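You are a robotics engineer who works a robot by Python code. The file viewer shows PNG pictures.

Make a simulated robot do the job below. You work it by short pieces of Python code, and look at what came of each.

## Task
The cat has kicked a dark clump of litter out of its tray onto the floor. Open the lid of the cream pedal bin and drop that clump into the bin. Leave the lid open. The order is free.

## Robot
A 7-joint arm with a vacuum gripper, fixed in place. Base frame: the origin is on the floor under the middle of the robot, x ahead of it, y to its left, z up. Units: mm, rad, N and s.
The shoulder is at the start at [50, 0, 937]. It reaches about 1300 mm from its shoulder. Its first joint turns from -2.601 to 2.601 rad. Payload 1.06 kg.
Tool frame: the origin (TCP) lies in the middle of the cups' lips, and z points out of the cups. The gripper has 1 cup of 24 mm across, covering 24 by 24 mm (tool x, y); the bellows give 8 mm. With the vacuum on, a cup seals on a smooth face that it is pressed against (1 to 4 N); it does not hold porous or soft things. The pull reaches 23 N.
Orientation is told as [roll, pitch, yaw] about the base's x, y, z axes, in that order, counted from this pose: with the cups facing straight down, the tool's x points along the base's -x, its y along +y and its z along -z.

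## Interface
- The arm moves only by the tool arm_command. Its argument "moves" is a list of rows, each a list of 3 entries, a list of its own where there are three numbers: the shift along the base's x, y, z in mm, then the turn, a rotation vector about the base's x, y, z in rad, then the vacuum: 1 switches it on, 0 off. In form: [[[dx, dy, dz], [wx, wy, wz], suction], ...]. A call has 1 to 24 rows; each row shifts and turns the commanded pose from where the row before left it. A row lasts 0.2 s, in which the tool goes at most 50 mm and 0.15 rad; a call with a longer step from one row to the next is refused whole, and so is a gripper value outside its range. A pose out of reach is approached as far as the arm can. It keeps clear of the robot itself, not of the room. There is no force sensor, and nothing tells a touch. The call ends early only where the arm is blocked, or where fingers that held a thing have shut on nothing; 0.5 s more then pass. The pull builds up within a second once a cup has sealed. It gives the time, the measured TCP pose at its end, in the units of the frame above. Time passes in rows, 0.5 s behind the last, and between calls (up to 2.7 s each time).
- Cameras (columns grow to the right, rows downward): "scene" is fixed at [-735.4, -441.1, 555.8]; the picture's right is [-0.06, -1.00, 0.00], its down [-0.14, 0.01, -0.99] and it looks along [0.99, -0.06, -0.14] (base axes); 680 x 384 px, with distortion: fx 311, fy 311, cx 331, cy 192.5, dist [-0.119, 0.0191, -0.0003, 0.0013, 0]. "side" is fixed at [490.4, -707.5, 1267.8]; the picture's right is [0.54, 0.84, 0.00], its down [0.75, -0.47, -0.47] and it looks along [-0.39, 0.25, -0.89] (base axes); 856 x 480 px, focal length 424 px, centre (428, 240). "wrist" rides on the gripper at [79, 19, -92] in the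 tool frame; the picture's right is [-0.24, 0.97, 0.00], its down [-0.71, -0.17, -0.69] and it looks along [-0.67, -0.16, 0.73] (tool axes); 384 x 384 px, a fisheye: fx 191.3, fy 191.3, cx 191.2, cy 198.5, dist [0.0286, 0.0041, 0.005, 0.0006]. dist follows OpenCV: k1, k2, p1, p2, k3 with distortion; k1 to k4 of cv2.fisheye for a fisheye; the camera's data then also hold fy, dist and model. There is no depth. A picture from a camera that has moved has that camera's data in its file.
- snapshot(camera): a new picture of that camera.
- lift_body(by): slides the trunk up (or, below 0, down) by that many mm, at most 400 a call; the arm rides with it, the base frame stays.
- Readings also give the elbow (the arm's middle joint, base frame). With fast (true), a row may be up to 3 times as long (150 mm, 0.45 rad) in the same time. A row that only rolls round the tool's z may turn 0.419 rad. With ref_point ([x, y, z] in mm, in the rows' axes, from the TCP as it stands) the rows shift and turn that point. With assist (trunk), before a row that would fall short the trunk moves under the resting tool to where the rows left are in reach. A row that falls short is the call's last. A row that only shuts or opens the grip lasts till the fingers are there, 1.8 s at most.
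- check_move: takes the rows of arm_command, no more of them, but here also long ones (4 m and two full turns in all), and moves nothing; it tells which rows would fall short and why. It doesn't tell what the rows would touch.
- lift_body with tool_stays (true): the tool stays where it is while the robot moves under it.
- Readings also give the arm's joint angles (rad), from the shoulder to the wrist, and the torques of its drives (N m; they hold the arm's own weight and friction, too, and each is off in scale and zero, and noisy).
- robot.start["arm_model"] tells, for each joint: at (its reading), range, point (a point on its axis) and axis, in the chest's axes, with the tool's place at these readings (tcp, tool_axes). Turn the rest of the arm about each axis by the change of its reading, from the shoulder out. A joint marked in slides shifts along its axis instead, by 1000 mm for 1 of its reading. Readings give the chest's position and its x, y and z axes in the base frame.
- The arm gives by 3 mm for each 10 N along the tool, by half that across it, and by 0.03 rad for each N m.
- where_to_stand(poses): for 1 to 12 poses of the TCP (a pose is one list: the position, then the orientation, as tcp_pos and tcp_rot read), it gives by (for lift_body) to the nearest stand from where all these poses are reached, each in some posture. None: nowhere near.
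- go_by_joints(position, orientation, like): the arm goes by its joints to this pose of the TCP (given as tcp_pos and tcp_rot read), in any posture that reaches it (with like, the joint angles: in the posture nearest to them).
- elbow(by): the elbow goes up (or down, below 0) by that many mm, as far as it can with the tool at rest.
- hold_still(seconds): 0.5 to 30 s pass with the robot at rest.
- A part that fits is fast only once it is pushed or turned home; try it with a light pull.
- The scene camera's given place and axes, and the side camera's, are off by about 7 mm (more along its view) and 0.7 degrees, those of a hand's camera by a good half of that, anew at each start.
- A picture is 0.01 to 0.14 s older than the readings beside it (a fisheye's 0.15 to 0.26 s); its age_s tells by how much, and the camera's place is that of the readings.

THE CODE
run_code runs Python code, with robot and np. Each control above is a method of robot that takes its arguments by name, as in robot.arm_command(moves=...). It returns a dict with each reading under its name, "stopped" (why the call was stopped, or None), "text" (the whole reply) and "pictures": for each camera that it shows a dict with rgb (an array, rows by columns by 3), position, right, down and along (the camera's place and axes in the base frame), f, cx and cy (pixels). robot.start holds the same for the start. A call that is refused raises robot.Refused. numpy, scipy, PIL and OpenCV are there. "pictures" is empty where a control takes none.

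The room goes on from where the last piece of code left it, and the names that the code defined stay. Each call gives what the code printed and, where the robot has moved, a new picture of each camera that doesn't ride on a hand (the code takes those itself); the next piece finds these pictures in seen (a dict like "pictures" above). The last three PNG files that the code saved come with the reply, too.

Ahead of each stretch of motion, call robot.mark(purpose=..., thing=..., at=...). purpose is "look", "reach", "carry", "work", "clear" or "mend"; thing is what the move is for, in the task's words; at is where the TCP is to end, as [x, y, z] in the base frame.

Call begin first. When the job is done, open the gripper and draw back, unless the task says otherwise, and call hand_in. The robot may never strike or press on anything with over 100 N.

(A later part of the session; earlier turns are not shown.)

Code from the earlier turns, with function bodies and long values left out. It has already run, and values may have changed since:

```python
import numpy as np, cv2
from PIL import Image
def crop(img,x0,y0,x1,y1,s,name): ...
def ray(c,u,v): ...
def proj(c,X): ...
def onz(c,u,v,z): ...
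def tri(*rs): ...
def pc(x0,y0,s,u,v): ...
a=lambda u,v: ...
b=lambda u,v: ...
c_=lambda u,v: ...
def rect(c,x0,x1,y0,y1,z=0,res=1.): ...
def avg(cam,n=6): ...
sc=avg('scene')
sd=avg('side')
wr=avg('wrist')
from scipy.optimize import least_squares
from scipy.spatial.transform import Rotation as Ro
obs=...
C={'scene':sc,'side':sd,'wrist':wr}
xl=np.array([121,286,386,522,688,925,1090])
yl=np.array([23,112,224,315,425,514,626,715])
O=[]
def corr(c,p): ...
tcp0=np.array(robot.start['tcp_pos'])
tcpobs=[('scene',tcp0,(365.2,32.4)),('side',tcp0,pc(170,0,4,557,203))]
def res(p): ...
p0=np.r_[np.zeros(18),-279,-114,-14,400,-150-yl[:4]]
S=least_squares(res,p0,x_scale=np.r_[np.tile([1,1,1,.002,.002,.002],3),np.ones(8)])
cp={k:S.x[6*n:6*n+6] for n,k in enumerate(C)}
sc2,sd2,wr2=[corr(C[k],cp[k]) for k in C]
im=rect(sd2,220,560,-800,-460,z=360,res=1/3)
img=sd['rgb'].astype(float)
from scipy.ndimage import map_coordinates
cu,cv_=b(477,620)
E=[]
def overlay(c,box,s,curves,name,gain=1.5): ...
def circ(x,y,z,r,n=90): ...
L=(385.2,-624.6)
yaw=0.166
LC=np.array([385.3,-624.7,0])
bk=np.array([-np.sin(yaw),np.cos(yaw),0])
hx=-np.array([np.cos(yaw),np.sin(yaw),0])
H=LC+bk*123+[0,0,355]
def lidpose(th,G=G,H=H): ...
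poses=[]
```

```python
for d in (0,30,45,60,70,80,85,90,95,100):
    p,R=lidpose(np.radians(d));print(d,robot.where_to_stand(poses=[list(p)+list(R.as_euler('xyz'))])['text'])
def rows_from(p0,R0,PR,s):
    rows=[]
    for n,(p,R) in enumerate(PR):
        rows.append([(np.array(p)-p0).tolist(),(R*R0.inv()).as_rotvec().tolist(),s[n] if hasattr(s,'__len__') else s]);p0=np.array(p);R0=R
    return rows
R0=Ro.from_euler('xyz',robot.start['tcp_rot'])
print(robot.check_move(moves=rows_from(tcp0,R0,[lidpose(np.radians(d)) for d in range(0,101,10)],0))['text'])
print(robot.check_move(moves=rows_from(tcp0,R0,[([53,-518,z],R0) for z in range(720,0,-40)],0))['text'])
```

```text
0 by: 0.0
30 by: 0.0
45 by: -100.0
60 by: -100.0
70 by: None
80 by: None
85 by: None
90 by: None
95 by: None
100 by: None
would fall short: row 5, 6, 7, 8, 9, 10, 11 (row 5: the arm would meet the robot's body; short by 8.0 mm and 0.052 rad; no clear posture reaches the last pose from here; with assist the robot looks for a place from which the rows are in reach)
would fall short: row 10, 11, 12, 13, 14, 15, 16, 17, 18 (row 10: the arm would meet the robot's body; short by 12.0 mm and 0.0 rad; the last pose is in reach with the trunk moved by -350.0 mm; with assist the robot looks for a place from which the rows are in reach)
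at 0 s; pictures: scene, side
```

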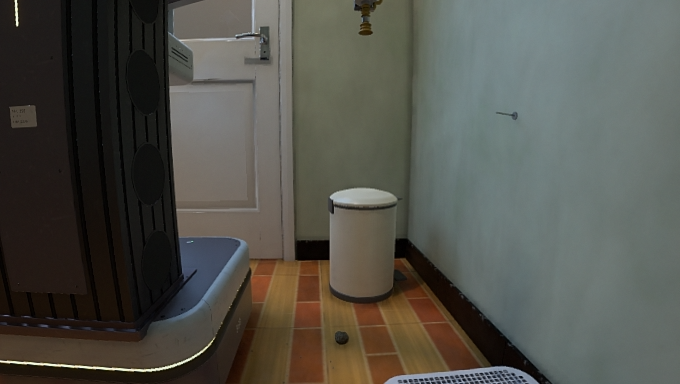

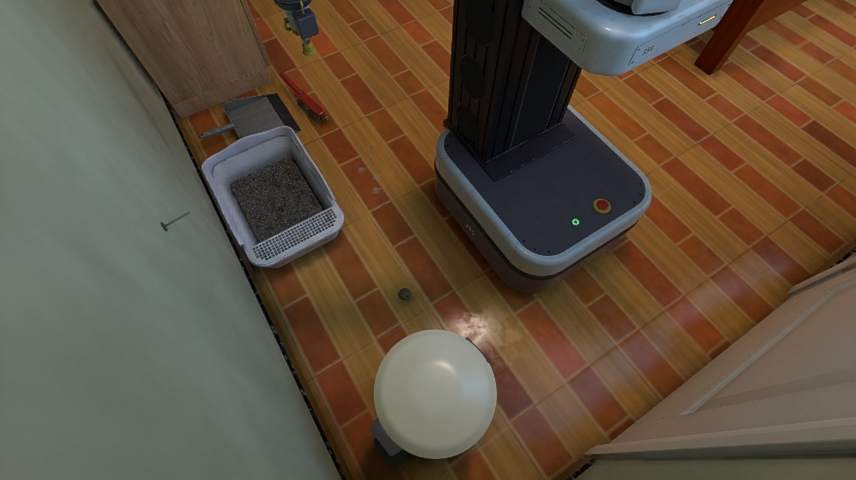

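```python
# dome silhouette in the scene picture
g=sc['rgb'].astype(float).mean(2)
us=np.arange(332,396);sil=[]
for u in us:
    vv=np.arange(183,200,.05);v=map_coordinates(g,[vv,np.full_like(vv,u)],order=3);sil.append(vv[np.argmax(np.gradient(v))])
sil=np.array(sil)
def silmodel(p):
    out=np.full(len(us),1e3)
    for r in np.r_[np.linspace(5,107,30),110,115,120,125]:
        z=np.interp(r,[0,50,107,125],[p[0]+2.5,p[0],p[1],p[2]])
        t=np.linspace(-1.75,1.45,80);uv=proj(sc2,np.stack([L[0]+r*np.cos(t),L[1]+p[3]+r*np.sin(t),np.full(80,z)],1))
        o=np.argsort(uv[:,0]);out=np.minimum(out,np.interp(us,uv[o,0],uv[o,1],left=1e3,right=1e3))
    return out-sil
f=least_squares(silmodel,[389,374,358,0.1],loss='soft_l1',f_scale=.3);print(f.x,np.std(f.fun),np.degrees(np.arctan((f.x[0]-f.x[1])/57)))
prof=f.x
rad=-hx*np.cos(np.radians(12))-bk*np.sin(np.radians(12))
G=LC+rad*80+[0,0,np.interp(80,[50,107],prof[:2])]
Rg=Ro.from_rotvec(np.cross([0,0,1],rad)*np.radians(13.5))
nrm=Rg.apply([0,0,1.]);print(G,nrm)
def lidpose(th,G=G,H=H,Rg=Rg):
    R=Ro.from_rotvec(hx*th);return H+R.apply(G-H),R*Rg
def armq(p,R,zs):
    W=p+R.apply([0,0,193.]);d=W-[50,0,zs];l=np.linalg.norm(d)
    return W,round(l),round(np.degrees(np.arcsin(-d[2]/l)),1),round(np.degrees(np.arccos(d@R.apply([0,0,-1.])/l)))
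poses=[]
for d in (0,15,30,45,60,75,90,100,110):
    p,R=lidpose(np.radians(d));poses.append(list(p)+list(R.as_euler('xyz')));print(d,p,armq(p,R,562))
print(robot.where_to_stand(poses=poses+[[53,-518,22,0,0,0]])['text'])
```

```text
[389.072 374.33  360.84    0.627] 0.10478721838411663 14.500972820893224
[ 465.225 -628.174  381.313] [ 0.233 -0.01   0.972]
0 [ 465.225 -628.174  381.313] (array([ 510.237, -630.131,  568.981]), 780, np.float64(-0.5), 99)
15 [ 463.313 -616.765  416.556] (array([ 500.247, -570.502,  600.254]), 728, np.float64(-3.0), 89)
30 [ 459.959 -596.748  447.604] (array([ 489.26 , -504.923,  614.813]), 671, np.float64(-4.5), 79)
45 [ 455.392 -569.488  472.342] (array([ 478.024, -437.862,  611.666]), 614, np.float64(-4.6), 70)
60 [ 449.923 -536.843  489.082] (array([ 467.306, -373.889,  591.028]), 561, np.float64(-3.0), 62)
75 [ 443.924 -501.036  496.685] (array([ 457.836, -317.364,  554.306]), 517, np.float64(0.9), 58)
90 [ 437.804 -464.509  494.633] (array([ 450.258, -272.139,  504.   ]), 487, np.float64(6.8), 59)
100 [ 433.863 -440.99   487.942] (array([ 446.52 , -249.827,  464.579]), 479, np.float64(11.7), 64)
110 [ 430.175 -418.973  477.212] (array([ 443.97 , -234.606,  421.829]), 479, np.float64(17.0), 71)
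by: None
at 0 s; pictures: scene, side
```

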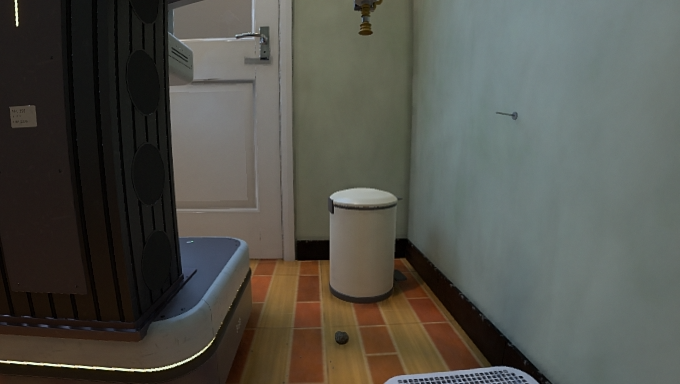

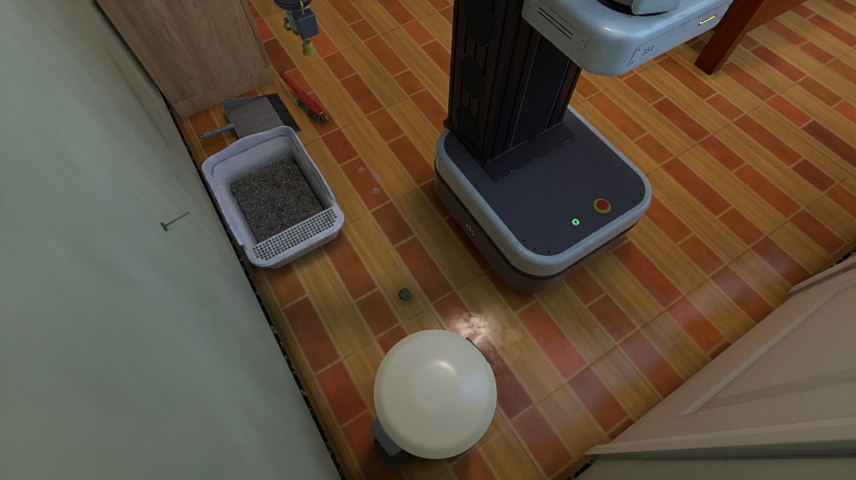

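```python
rad=-hx*np.cos(np.radians(6))-bk*np.sin(np.radians(6))
G=LC+rad*80+[0,0,np.interp(80,[50,107],prof[:2])]
Rg=Ro.from_rotvec(np.cross([0,0,1],rad)*np.radians(13.5));nrm=Rg.apply([0,0,1.])
def lidpose(th):
    R=Ro.from_rotvec(hx*th);return H+R.apply(G-H),R*Rg
poses=[]
for d in (0,15,30,45,60,75,90,100):
    p,R=lidpose(np.radians(d));poses.append(list(p)+list(R.as_euler('xyz')));print(d,p,armq(p,R,650))
r=robot.where_to_stand(poses=poses);print(r['text'])
if r['by'] is not None:
    robot.mark(purpose='reach',thing='lid of the cream pedal bin',at=G.round().tolist())
    st=robot.lift_body(by=-285);print(st['text'])
    def pose(st): return np.array(st['tcp_pos']),Ro.from_euler('xyz',st['tcp_rot'])
    print(robot.check_move(moves=rows_from(*pose(st),[(G+nrm*45,Rg)]+[lidpose(np.radians(d)) for d in range(0,111,10)],0))['text'])
```

```text
0 [ 465.15  -619.801  381.313] (array([ 510.12 , -617.041,  568.981]), 774, np.float64(6.0), 91)
15 [ 463.285 -608.669  414.416] (array([ 500.203, -557.848,  596.907]), 719, np.float64(4.2), 81)
30 [ 460.068 -589.468  443.469] (array([ 489.429, -493.542,  608.349]), 662, np.float64(3.6), 71)
45 [ 455.718 -563.504  466.493] (array([ 478.533, -428.508,  602.524]), 608, np.float64(4.5), 62)
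60 [ 450.531 -532.548  481.92 ] (array([ 468.257, -367.175,  579.832]), 561, np.float64(7.2), 56)
75 [ 444.862 -498.709  488.697] (array([ 459.302, -313.726,  541.818]), 527, np.float64(11.8), 55)
90 [ 439.096 -464.293  486.362] (array([ 452.278, -271.801,  491.072]), 511, np.float64(18.1), 61)
100 [ 435.393 -442.19   479.797] (array([ 448.911, -251.703,  451.847]), 512, np.float64(22.8), 68)
by: -200.0
time_s: 4.2
tcp_pos: [-184.9, -534.1, 460.6]
tcp_rot: [0.001, -0.003, -0.001]
joint angles: [1.986, 1.571, 0.059, 0.045, 0.0, -1.571, -1.986]
joint torques: [1.9, 17.62, 1.46, 0.58, -0.05, 0.1, 0.07]
elbow: [-145.0, -444.3, 651.1]
trunk travel left (down, up): [-147.0, 563.0]
chest position: [0.1, -0.5, 653.1]
chest axes: [[1.0, 0.0, 0.0], [0.0, 1.0, 0.0001], [0.0, -0.0001, 1.0]]
every row is in reach
at 4 s; pictures: scene, side
```

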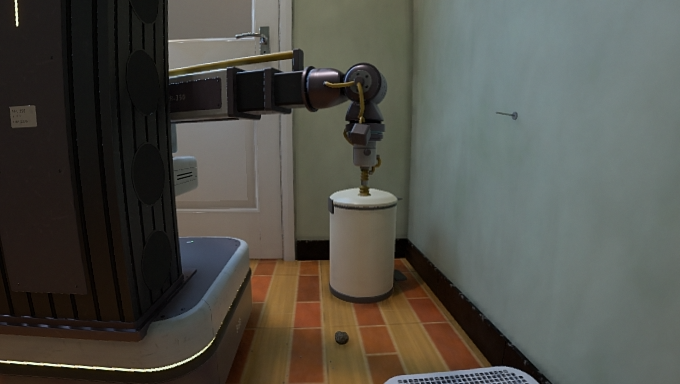

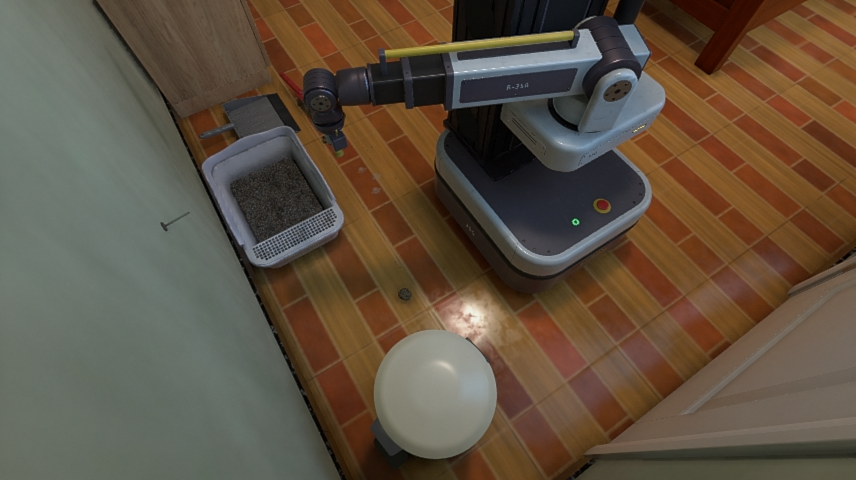

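```python
w1=avg('wrist');sc_1=avg('scene');sd_1=avg('side');st1=st
from scipy.spatial.transform import Slerp
from math import comb
def bez(pts,t):
    n=len(pts)-1;return sum(comb(n,i)*t**i*(1-t)**(n-i)*np.array(p,float) for i,p in enumerate(pts))
def sample(fn,vmax=46,wmax=.13,ramp=3):
    ts=np.linspace(0,1,401);PR=[fn(t) for t in ts]
    ds=[max(np.linalg.norm(q[0]-p[0])/vmax,(q[1]*p[1].inv()).magnitude()/wmax) for p,q in zip(PR,PR[1:])]
    s=np.r_[0,np.cumsum(ds)];n=1
    while True:
        v=np.array([min(1,(i+1)/(ramp+.5),(n-i)/(ramp+.5)) for i in range(n)])
        if v.sum()>=s[-1]:break
        n+=1
    return [fn(t) for t in np.clip(np.interp(np.cumsum(v)/v.sum()*s[-1],s,ts),0,1)]
def curve(pts,Ra,Rb):
    sl=Slerp([0,1],Ro.concatenate([Ra,Rb]));return lambda t:(bez(pts,t),sl(t))
p,R=pose(st)
pre=G+nrm*25
PR=sample(curve([p,[250,-592,460],G+nrm*70+[-25,0,0],pre],R,Rg))
rows=rows_from(p,R,PR,0);print(len(rows),np.array([q for q,_ in PR])[-7:])
ck=robot.check_move(moves=rows)['text'];print(ck)
if 'every' in ck:
    st=robot.arm_command(moves=rows);print(st['text'])
    w2=avg('wrist');sc_2=avg('scene');sd_2=avg('side');st2=st
    overlay(corr(sc_2,cp['scene']),(320,150,415,220),12,[circ(*L,358,125),circ(*L,389,50),[st['tcp_pos']],[G]],'a.png',1.3)
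    overlay(corr(w2,cp['wrist']),(0,0,384,384),3,[circ(*L,358,125),circ(*L,389,50),[st['tcp_pos']],[G],circ(*L,374,107),[H+hx*33,H-hx*33]],'b.png',1.1)
    overlay(corr(w1,cp['wrist']),(0,0,384,384),3,[circ(*L,358,125),circ(*L,389,50),[[53,-518,12]],[G],circ(*L,0,123)],'c.png',1.3)
```

```text
18 [[ 277.475 -595.22   450.925]
 [ 320.536 -600.821  447.671]
 [ 363.489 -606.365  443.164]
 [ 406.163 -611.802  436.472]
 [ 441.963 -616.246  427.025]
 [ 463.748 -618.78   415.533]
 [ 470.975 -619.443  405.622]]
every row is in reach
time_s: 8.2
tcp_pos: [469.6, -620.1, 402.6]
tcp_rot: [-0.018, 0.236, -0.007]
joint angles: [0.923, 1.491, 0.154, 0.141, -0.201, -1.62, -0.916]
joint torques: [2.62, 23.76, -1.57, -1.34, -0.13, -0.08, 0.02]
elbow: [457.1, -534.5, 598.5]
joints allow a turn about the tool's z of: [3.84, -2.094]
trunk travel left (down, up): [-147.0, 563.0]
chest position: [0.1, -0.6, 653.2]
chest axes: [[1.0, 0.0, 0.0], [0.0, 1.0, 0.0001], [0.0, -0.0001, 1.0]]
at 8 s; pictures: scene, side, a.png, b.png, c.png
```

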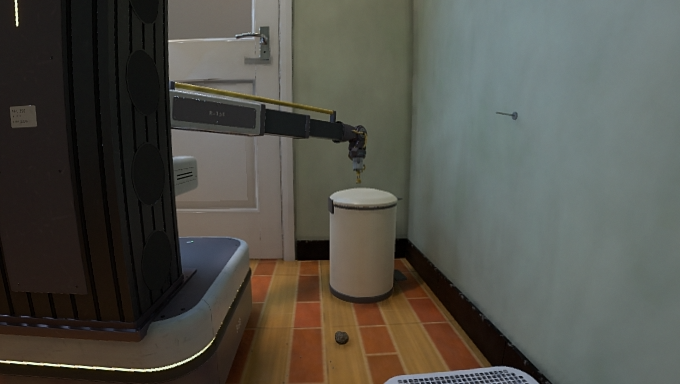

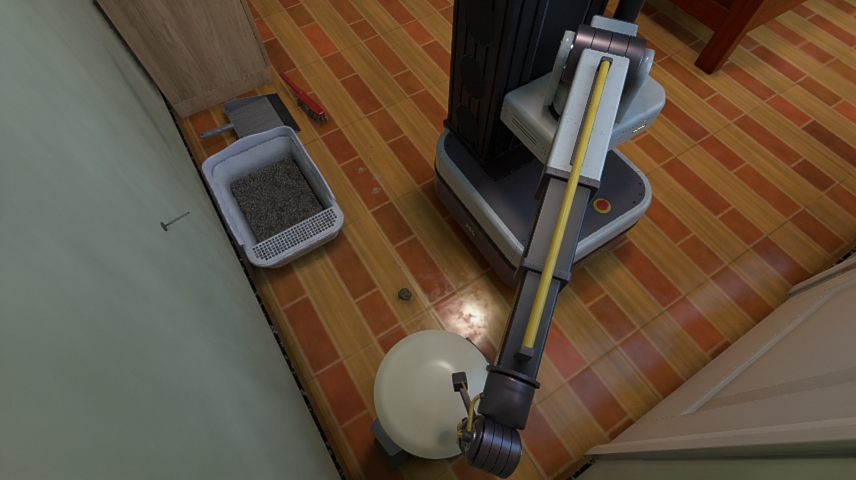

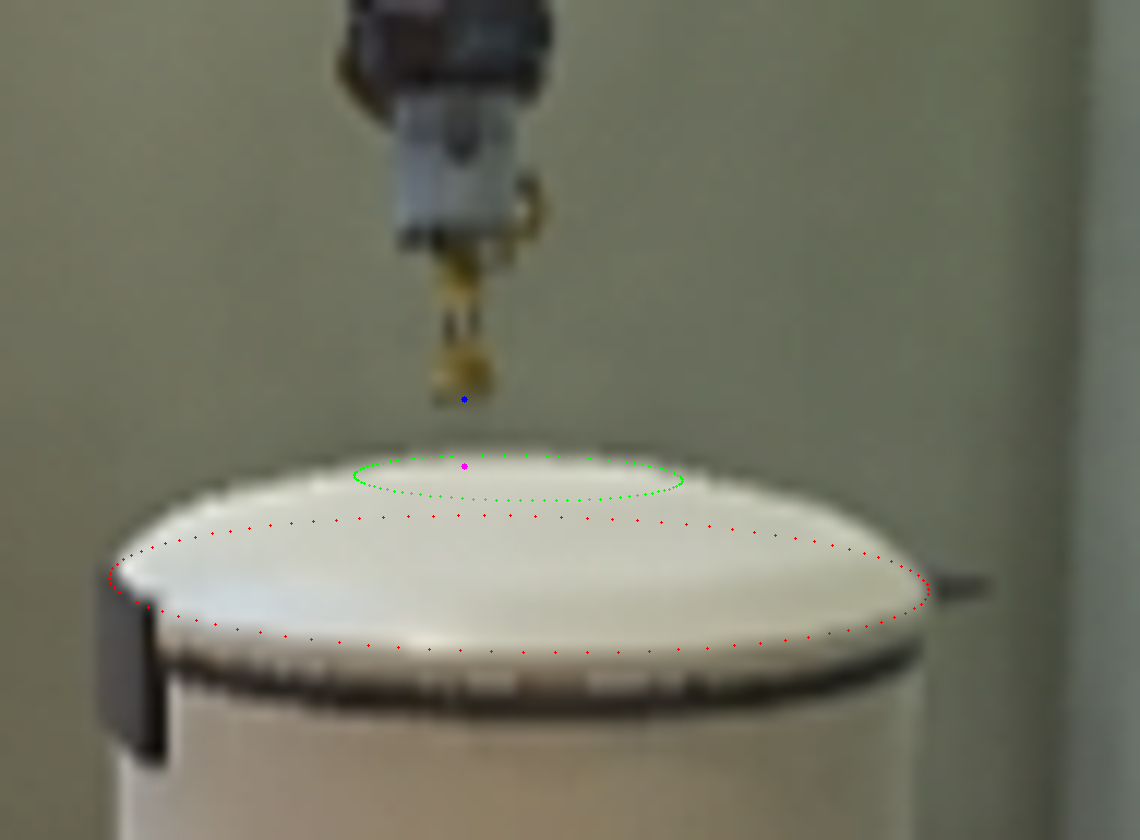

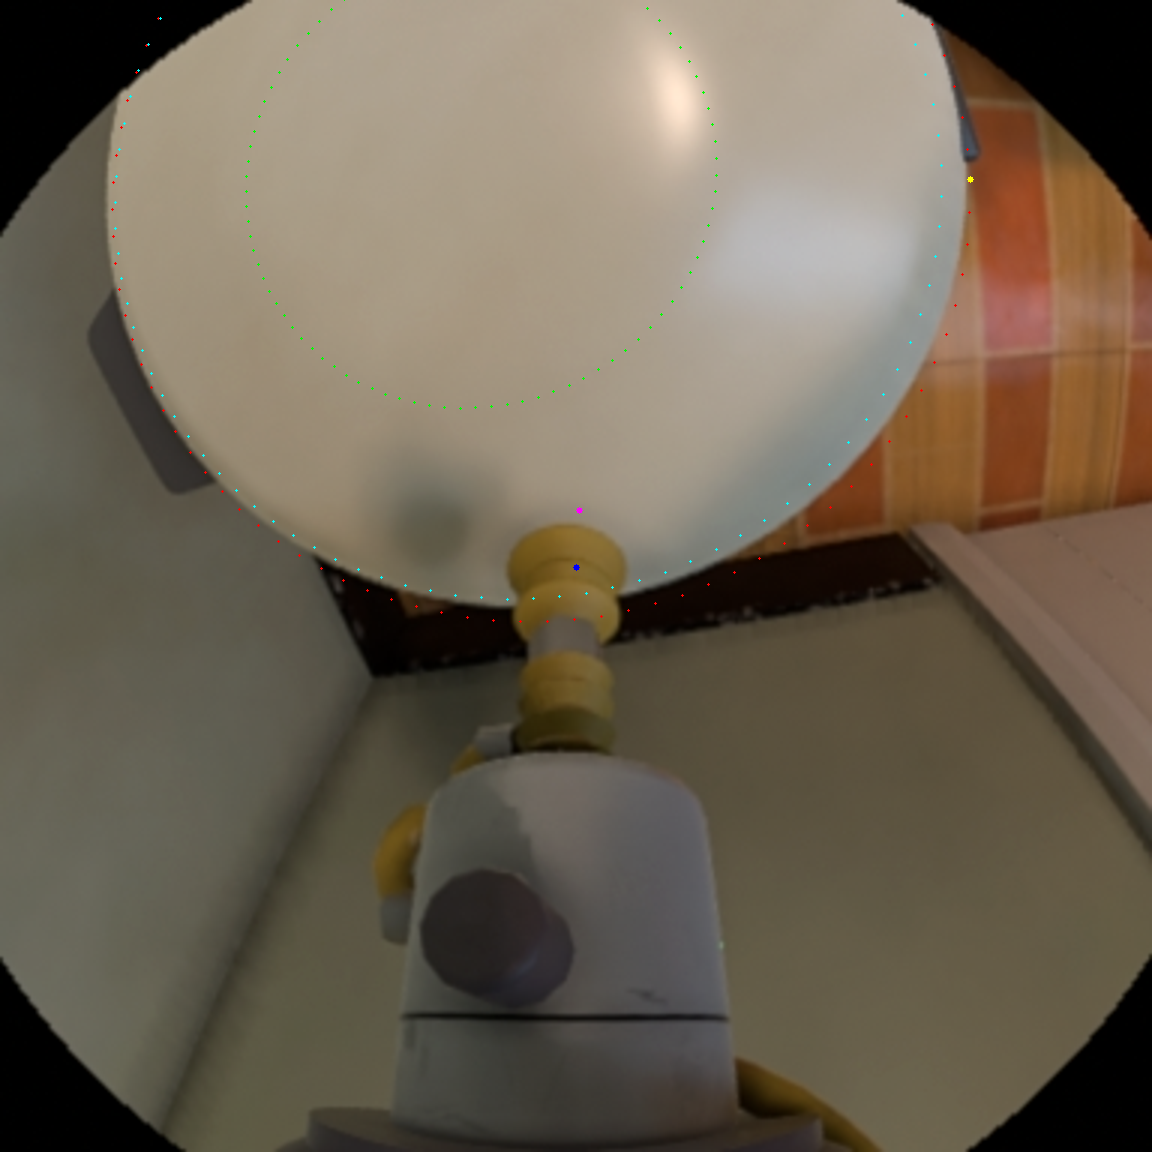

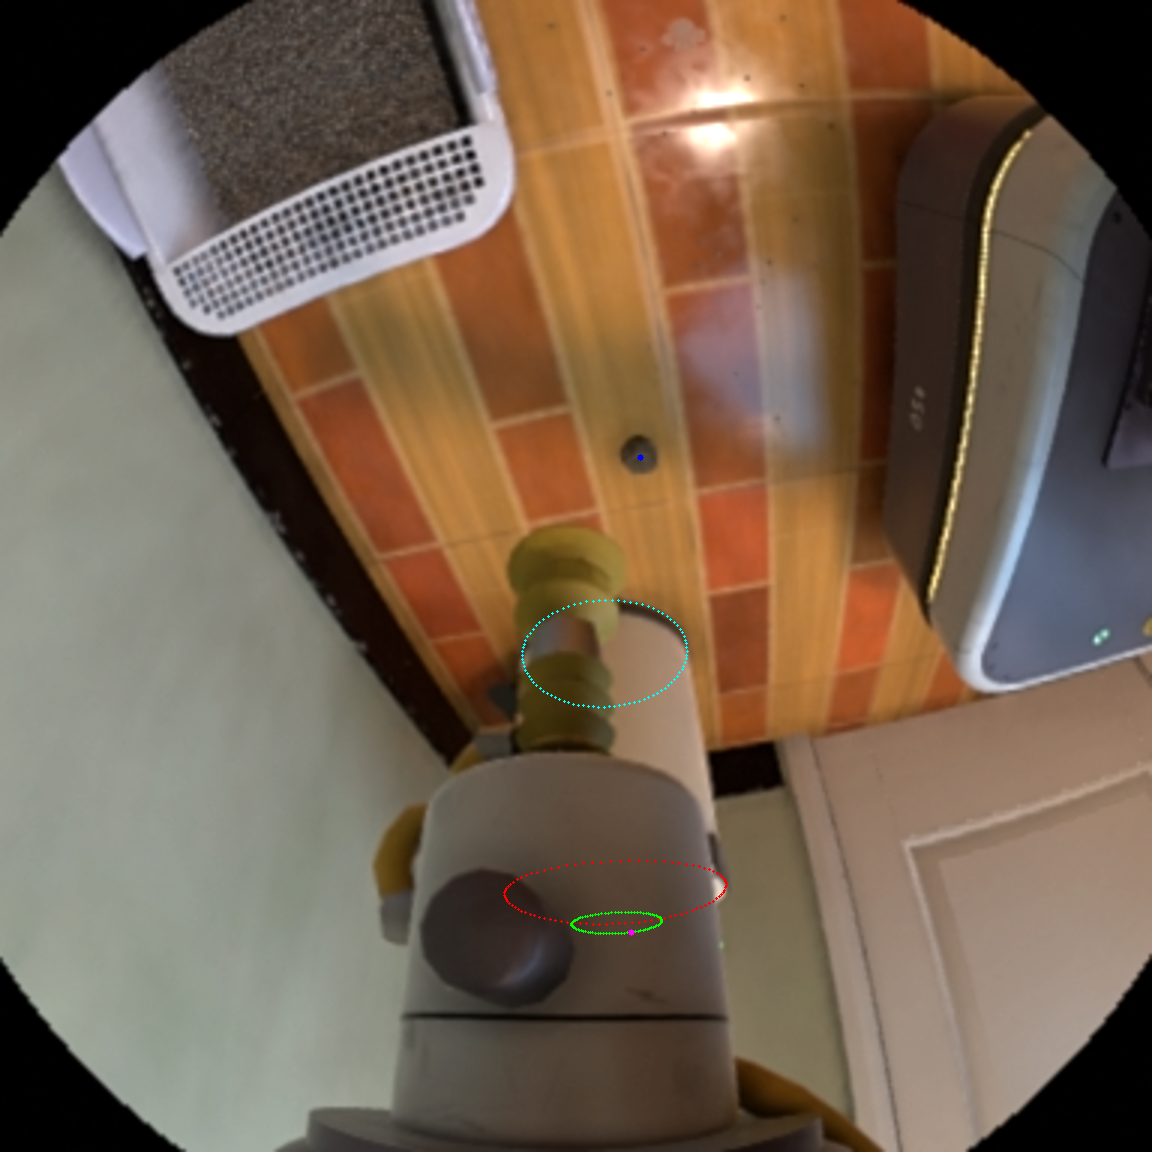

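```python
w2c=corr(w2,cp['wrist']);w1c=corr(w1,cp['wrist'])
Image.fromarray(np.clip(rect(w2c,-400,900,-950,-150)*1.4,0,255).astype(np.uint8)).save('a.png')
Image.fromarray(np.clip(rect(w1c,-400,900,-950,-150)*1.4,0,255).astype(np.uint8)).save('b.png')
def cr(img,x0,y0,x1,y1,s,g=1.5): return np.array(Image.fromarray(np.clip(img[y0:y1,x0:x1]*g,0,255).astype(np.uint8)).resize(((x1-x0)*s,(y1-y0)*s),Image.BICUBIC))
Image.fromarray(np.vstack([np.hstack([cr(sc_1['rgb'],350,180,380,210,16),cr(sd_1['rgb'],325,138,355,168,16)]),np.hstack([cr(w2['rgb'],160,160,220,220,8),cr(w2['rgb'],290,5,350,65,8)])])).save('c.png')
print(proj(sc2,st1['tcp_pos']),proj(sd2,st1['tcp_pos']))
```

```text
[[363.056 194.575]] [[338.41  151.881]]
at 8 s; pictures: a.png, b.png, c.png
```

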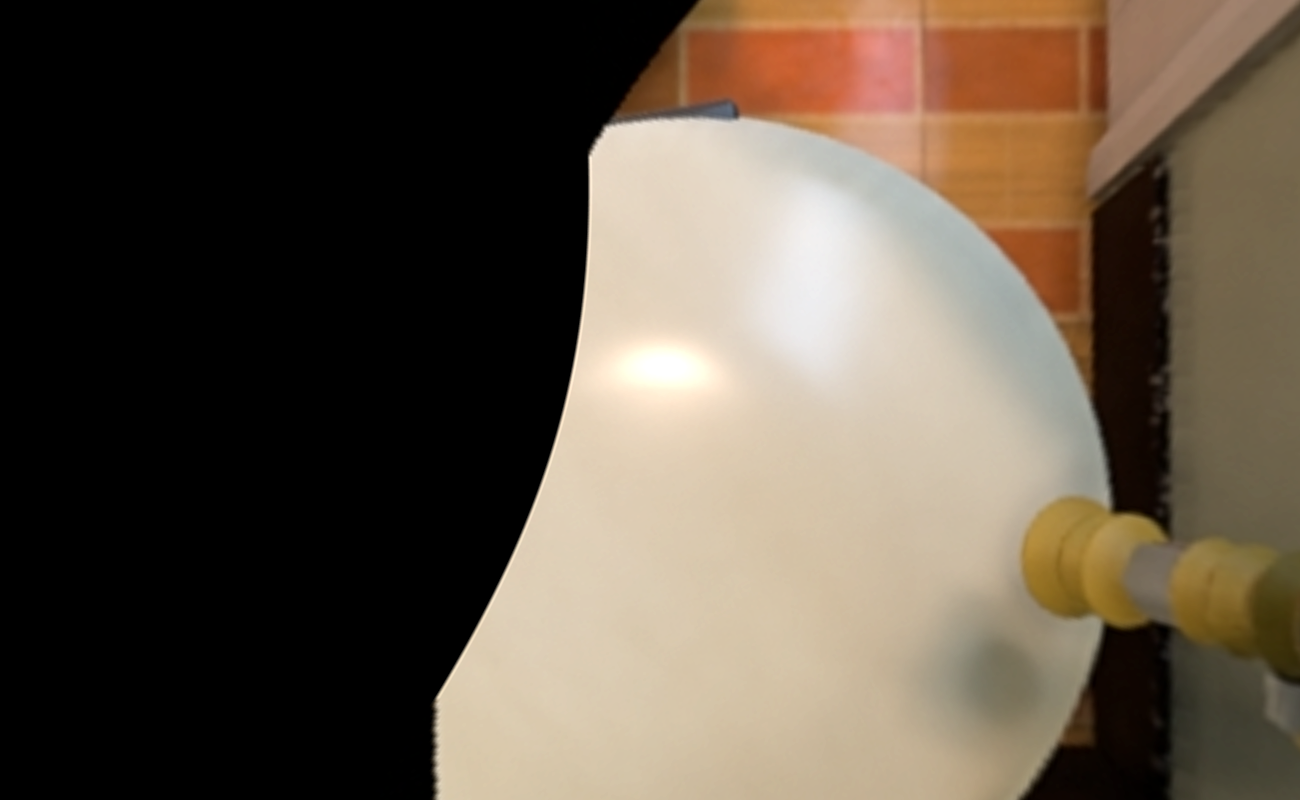

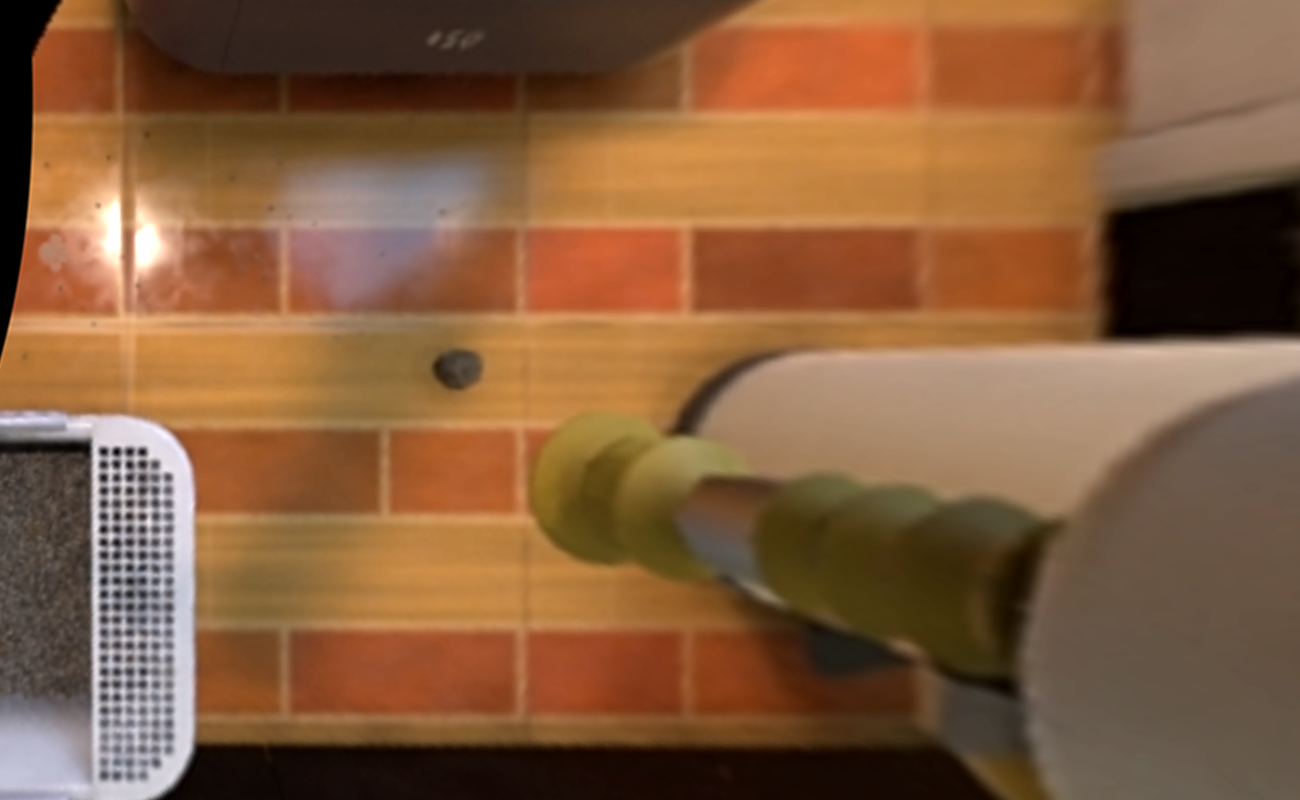

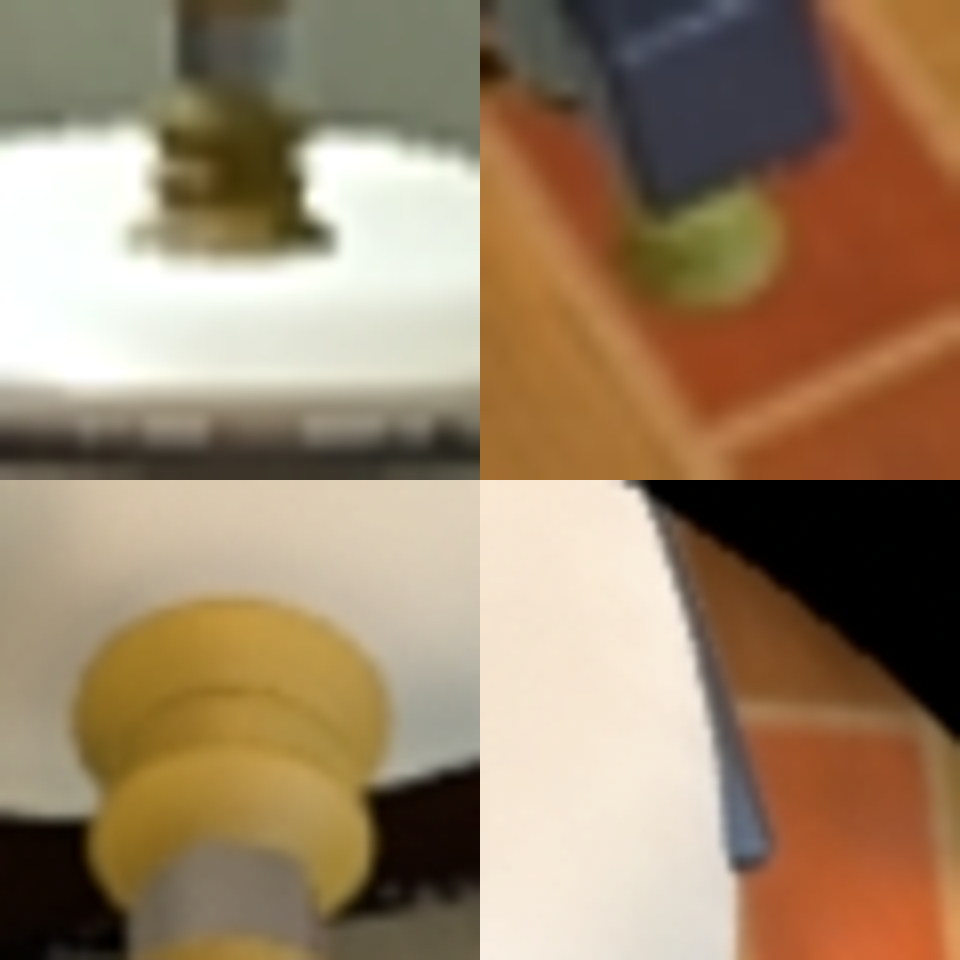

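```python
C2={'scene':(sc,0),'side':(sd,1),'wrist':(wr,2),'w1':(w1,2),'w2':(w2,2)}
O2=list(O)
for k,cc,Lp in (('w2',w2c,[(683,26),(919,25),(919,115),(1084,24),(1083,115),(1083,226),(1082,317)]),('w1',w1c,[(120,26),(120,114),(120,225),(120,316),(284,113),(284,225),(284,316),(520,113),(521,225),(521,316),(521,426),(521,516),(521,627),(521,716),(385,426),(385,516),(285,627),(285,716),(686,114),(686,225),(686,316),(687,627),(687,716)])):
    for u,v in Lp: O2.append((k,np.argmin(abs(xl-u)),np.argmin(abs(yl-v)),proj(cc,[-400+u,-150-v,0])[0]))
tcp2=tcpobs+[('scene',st1['tcp_pos'],pc(350,180,16,232,243)),('side',st1['tcp_pos'],pc(325,138,16,227,243)),('scene',st2['tcp_pos'],pc(320,150,12,463,402)),('w2',st2['tcp_pos'],pc(160,160,8,233,247))]
# wrist silhouette
Ew=[(120,100),(107,200),(118,310),(150,400),(230,497),(330,562),(430,595),(500,605),(700,577),(800,518),(880,433),(940,320),(966,200),(955,85)]
Ew=[pc(0,0,3,*e) for e in Ew]
pts=[[('scene',pc(320,175,12,100,265)),('side',b(748,455)),('w2',pc(290,5,8,295,380))]]
def gap(o,d,cx,cy,pr):
    # least signed distance of a ray to the lid's rings
    rs=np.array([50,80,107,116,pr[3]-2,pr[3]]);zs=np.array([pr[0],pr[0]+(pr[1]-pr[0])*30/57,pr[1],(pr[1]+pr[2])/2,pr[2],pr[2]-5])
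    X=o+np.outer((zs-o[2])/d[2],d);return np.min(np.hypot(X[:,0]-cx,X[:,1]-cy)-rs)
def res2(p):
    cc={k:corr(c,p[6*n:6*n+6]) for k,(c,n) in C2.items()}
    x0,x1,x2,T=p[18:22];ys=p[22:26]
    X=[x0,x1,x2,x0+T,x1+T,x0+2*T,x1+2*T];Y=list(ys)+list(ys-T)
    r=[]
    for k,i,j,uv in O2: r+=list((proj(cc[k],[X[i],Y[j],0])[0]-uv)/0.35)
    for e in E[::5]: r.append(gap(*ray(cc['side'],*e),p[26],p[27],p[28:32])/1.5)
    for u,v in list(zip(us,sil))[::4]: r.append(gap(*ray(cc['scene'],u,v),p[26],p[27],p[28:32])/5)
    for e in Ew: r.append(gap(*ray(cc['w2'],*e),p[26],p[27],p[28:32])/1.)
    for k,uv in pts[0]: r+=list((proj(cc[k],p[32:35])[0]-uv)/0.7)
    for k,t,uv in tcp2: r+=list((proj(cc[k],t)[0]-uv)/0.6)
    for n,s in enumerate((1,1,.55)):
        r+=list(p[6*n:6*n+3]/(5*s))+list(p[6*n+3:6*n+6]/(0.008*s))
    return np.array(r)
S2=least_squares(res2,np.r_[S.x,385,-625,389,374,361,125,398,-497,360],x_scale=np.r_[np.tile([1,1,1,.002,.002,.002],3),np.ones(17)],loss='soft_l1')
print(S2.x[:18].reshape(3,6),S2.x[18:26],S2.x[26:],np.sqrt(np.mean(S2.fun**2)),S2.fun[-50:],sep='\n')
cp={k:S2.x[6*n:6*n+6] for n,k in enumerate(C)}
sc2,sd2,w2c,w1c=corr(sc,cp['scene']),corr(sd,cp['side']),corr(w2,cp['wrist']),corr(w1,cp['wrist'])
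zt=S2.x[34]
h1,h2=onz(w2c,*pc(290,5,8,190,25),zt),onz(w2c,*pc(290,5,8,295,365),zt);print(h1,h2,np.arctan2(*(h2-h1)[1::-1]))
t1,t2=onz(w2c,*pc(0,0,3,89,345),355),onz(w2c,*pc(0,0,3,168,488),355);print(t1,t2,np.arctan2(*(t2-t1)[1::-1]))
print('clump',tri(ray(sc2,*a(259,888)),ray(sd2,*b(324,121)),ray(w1c,*pc(0,0,3,639,454))))
```

```text
[[ 2.604  6.138 -2.234 -0.01  -0.001 -0.   ]
 [ 0.092  0.119 10.366  0.002 -0.002  0.   ]
 [ 1.678 -0.185  2.097 -0.004  0.001  0.001]]
[-282.596 -118.515  -18.604  399.345 -174.699 -263.216 -374.571 -464.25 ]
[ 379.171 -622.953  387.322  373.209  361.532  124.439  391.512 -495.947
  360.557]
0.6073726474954944
[-1.282 -0.87   0.763  2.544  0.699 -0.823 -1.391 -0.984  1.694  1.301
  0.067 -0.502  0.091  0.068 -0.182 -0.473  0.041 -0.695 -0.207  0.161
  0.546  0.738 -0.338  0.462 -1.068 -0.997 -0.112  0.014  0.274 -1.385
  0.205  0.006  0.521  1.228 -0.447 -1.214 -0.084 -0.049  0.018  0.024
  2.073  0.298 -0.281  0.025  0.61  -0.067  0.762 -0.809  0.195  0.246]
[ 355.143 -500.41   360.557] [ 389.885 -495.535  360.557] 0.13942559606254706
[ 372.304 -771.946  355.   ] [ 431.698 -761.17   355.   ] 0.17947537633072286
clump (array([  47.611, -517.323,   10.065]), [0.7, 0.3, 0.8])
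at 8 s; pictures: none, as the robot has not moved
```

```python
LC=np.array([379.2,-623,0]);L=LC[:2];prof=S2.x[28:32]
G=LC+rad*81+[0,0,np.interp(81,[50,107],prof[:2])];H=LC+bk*121+[0,0,355]
p,R=pose(st)
tgt=G-nrm*4
robot.mark(purpose='reach',thing='lid of the cream pedal bin',at=tgt.round().tolist())
rows=[[((tgt-p)*f).tolist(),[0,0,0],1] for f in (.4,.3,.18,.12)]+[[[0,0,0],[0,0,0],1]]
st=robot.arm_command(moves=rows);print(G,tgt,st['text'])
w3=avg('wrist',3)
Image.fromarray(np.hstack([cr(w2['rgb'],130,130,250,270,5,1.3),cr(w3['rgb'],130,130,250,270,5,1.3)])).save('a.png')
overlay(corr(w3,cp['wrist']),(0,0,384,384),3,[circ(*L,361,123),circ(*L,387,50),[st['tcp_pos']],[G]],'b.png',1.1)
```

```text
[ 460.048 -618.039  379.647] [ 459.116 -618.097  375.757] time_s: 9.3
tcp_pos: [460.9, -619.0, 379.4]
tcp_rot: [-0.02, 0.239, 0.002]
joint angles: [0.932, 1.459, 0.152, 0.14, -0.202, -1.587, -0.927]
joint torques: [6.43, -2.39, -8.66, -7.73, -0.15, -1.15, 0.06]
elbow: [450.2, -532.6, 578.5]
joints allow a turn about the tool's z of: [3.84, -2.094]
trunk travel left (down, up): [-147.0, 563.0]
chest position: [0.0, -0.3, 653.4]
chest axes: [[1.0, 0.0002, 0.0002], [-0.0002, 1.0, -0.0003], [-0.0002, 0.0003, 1.0]]
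at 9 s; pictures: scene, side, a.png, b.png
```

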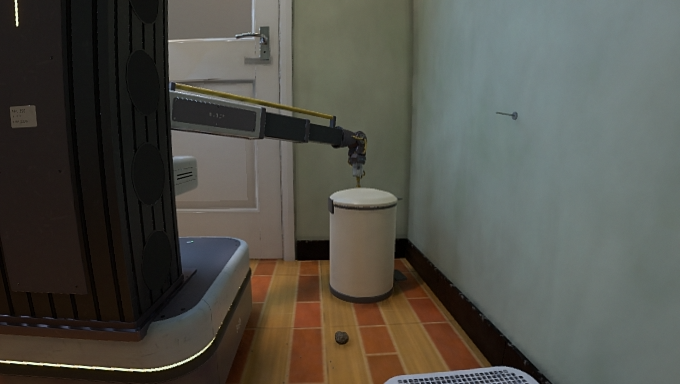

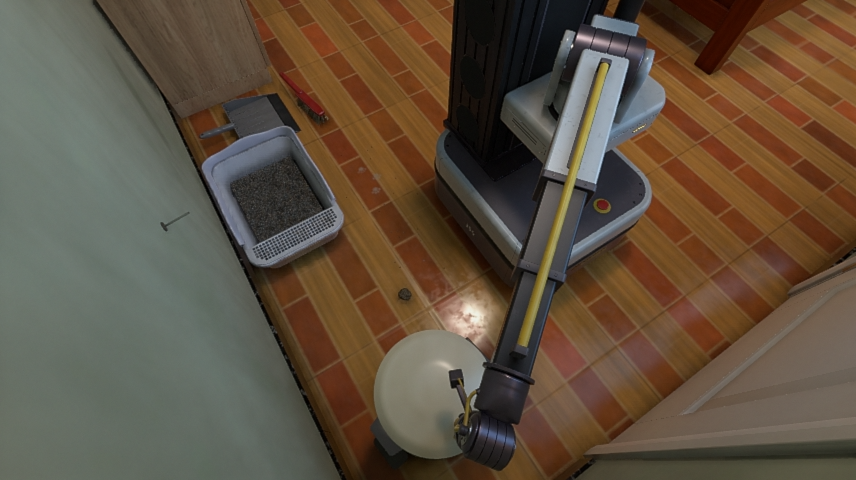

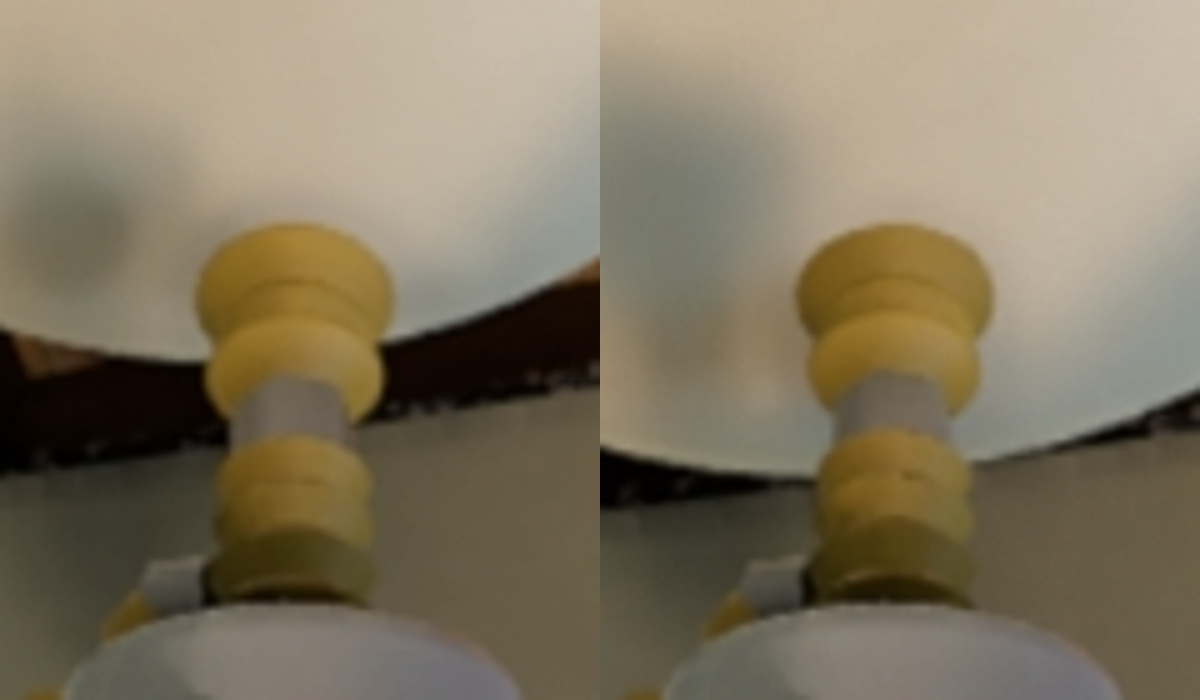

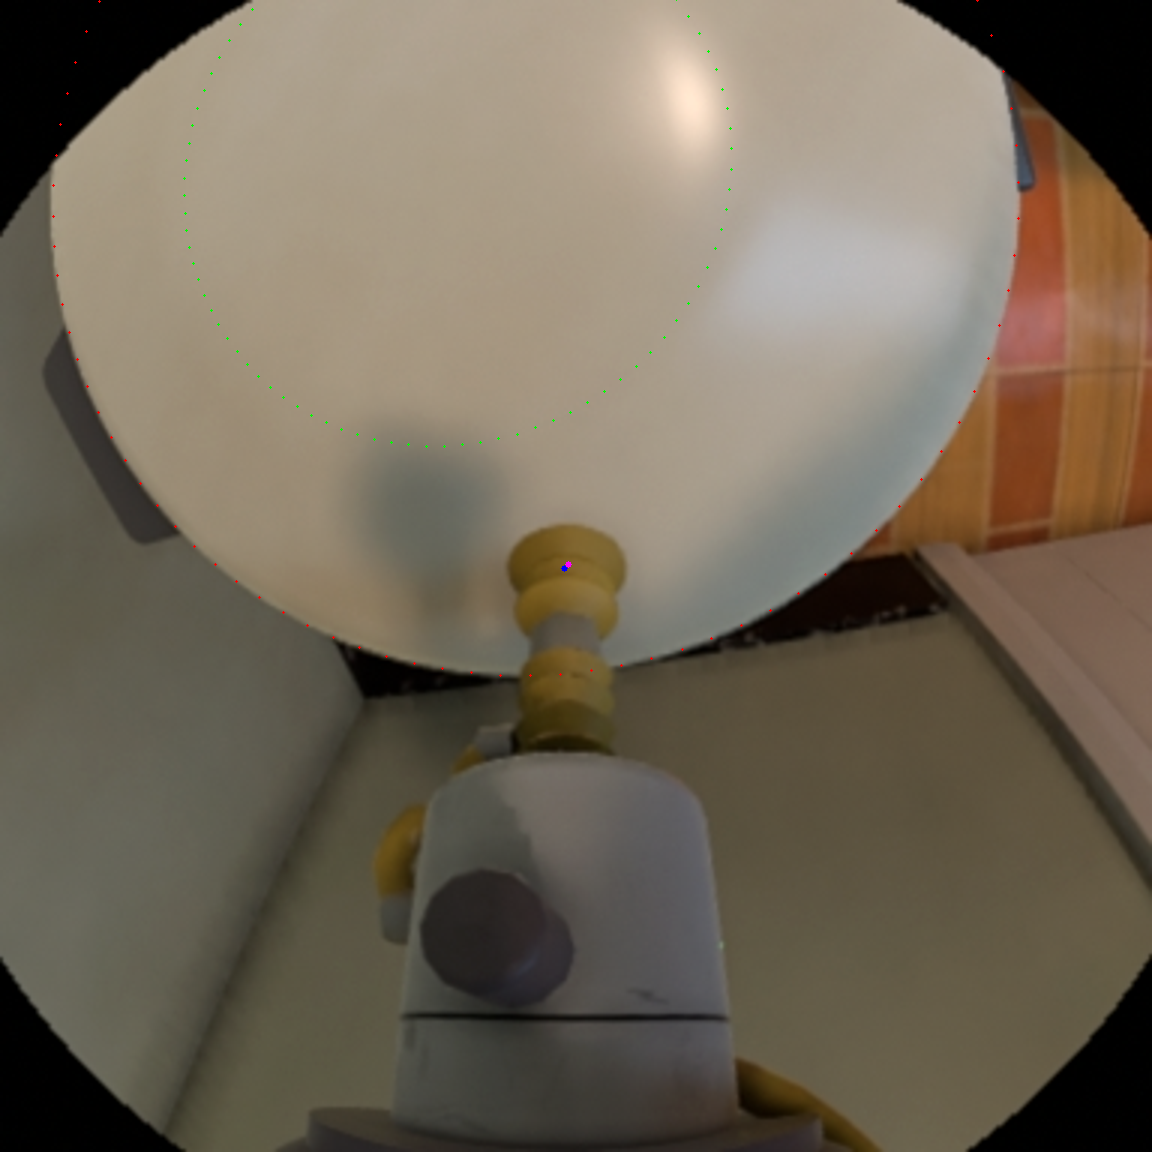

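```python
st3=st;sc_3=avg('scene');sd_3=avg('side')
G=np.array(st['tcp_pos'])-nrm*2.5
cmdp,cmdR=tgt.copy(),Rg
def swing(a0,a1,wmax=.1):
    return sample(lambda t:lidpose(np.radians(a0+(a1-a0)*t)),wmax=wmax,ramp=2)
PR=swing(0,45)
robot.mark(purpose='work',thing='lid of the cream pedal bin',at=PR[-1][0].round().tolist())
rows=rows_from(cmdp,cmdR,PR,1)
st=robot.arm_command(moves=rows);cmdp,cmdR=PR[-1];print(len(rows),cmdp,cmdR.as_euler('xyz'),st['text'])
def lidcurves(d):
    R=Ro.from_rotvec(hx*np.radians(d));return [H+R.apply(c-H) for c in (circ(*L,361,123),circ(*L,352,124.5),np.array([t1,t2]))]+[circ(*L,0,123),circ(*L,348,121)]
def look(d):
    global wn,scn,sdn
    wn,scn,sdn=corr(avg('wrist',3),cp['wrist']),corr(avg('scene',4),cp['scene']),corr(avg('side',4),cp['side'])
    overlay(scn,(280,110,420,310),6,lidcurves(d),'a.png',1.5)
    overlay(wn,(0,0,384,384),3,lidcurves(d),'b.png',1.1)
    overlay(sdn,(350,290,570,480),5,lidcurves(d),'c.png',1.3)
look(45)
```

```text
10 [ 451.435 -566.019  462.808] [-0.787  0.05  -0.118] time_s: 11.7
tcp_pos: [452.6, -564.5, 463.1]
tcp_rot: [-0.79, 0.054, -0.124]
joint angles: [0.789, 1.482, 0.07, 0.058, -0.721, -1.08, -0.469]
joint torques: [11.54, 12.91, 8.55, 8.33, -1.66, 0.63, -0.01]
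elbow: [405.5, -359.9, 606.4]
joints allow a turn about the tool's z of: [3.491, -2.443]
trunk travel left (down, up): [-147.0, 563.0]
chest position: [0.3, -0.6, 653.1]
chest axes: [[1.0, 0.0, -0.0003], [0.0, 1.0, 0.0002], [0.0003, -0.0002, 1.0]]
at 12 s; pictures: scene, side, a.png, b.png, c.png
```

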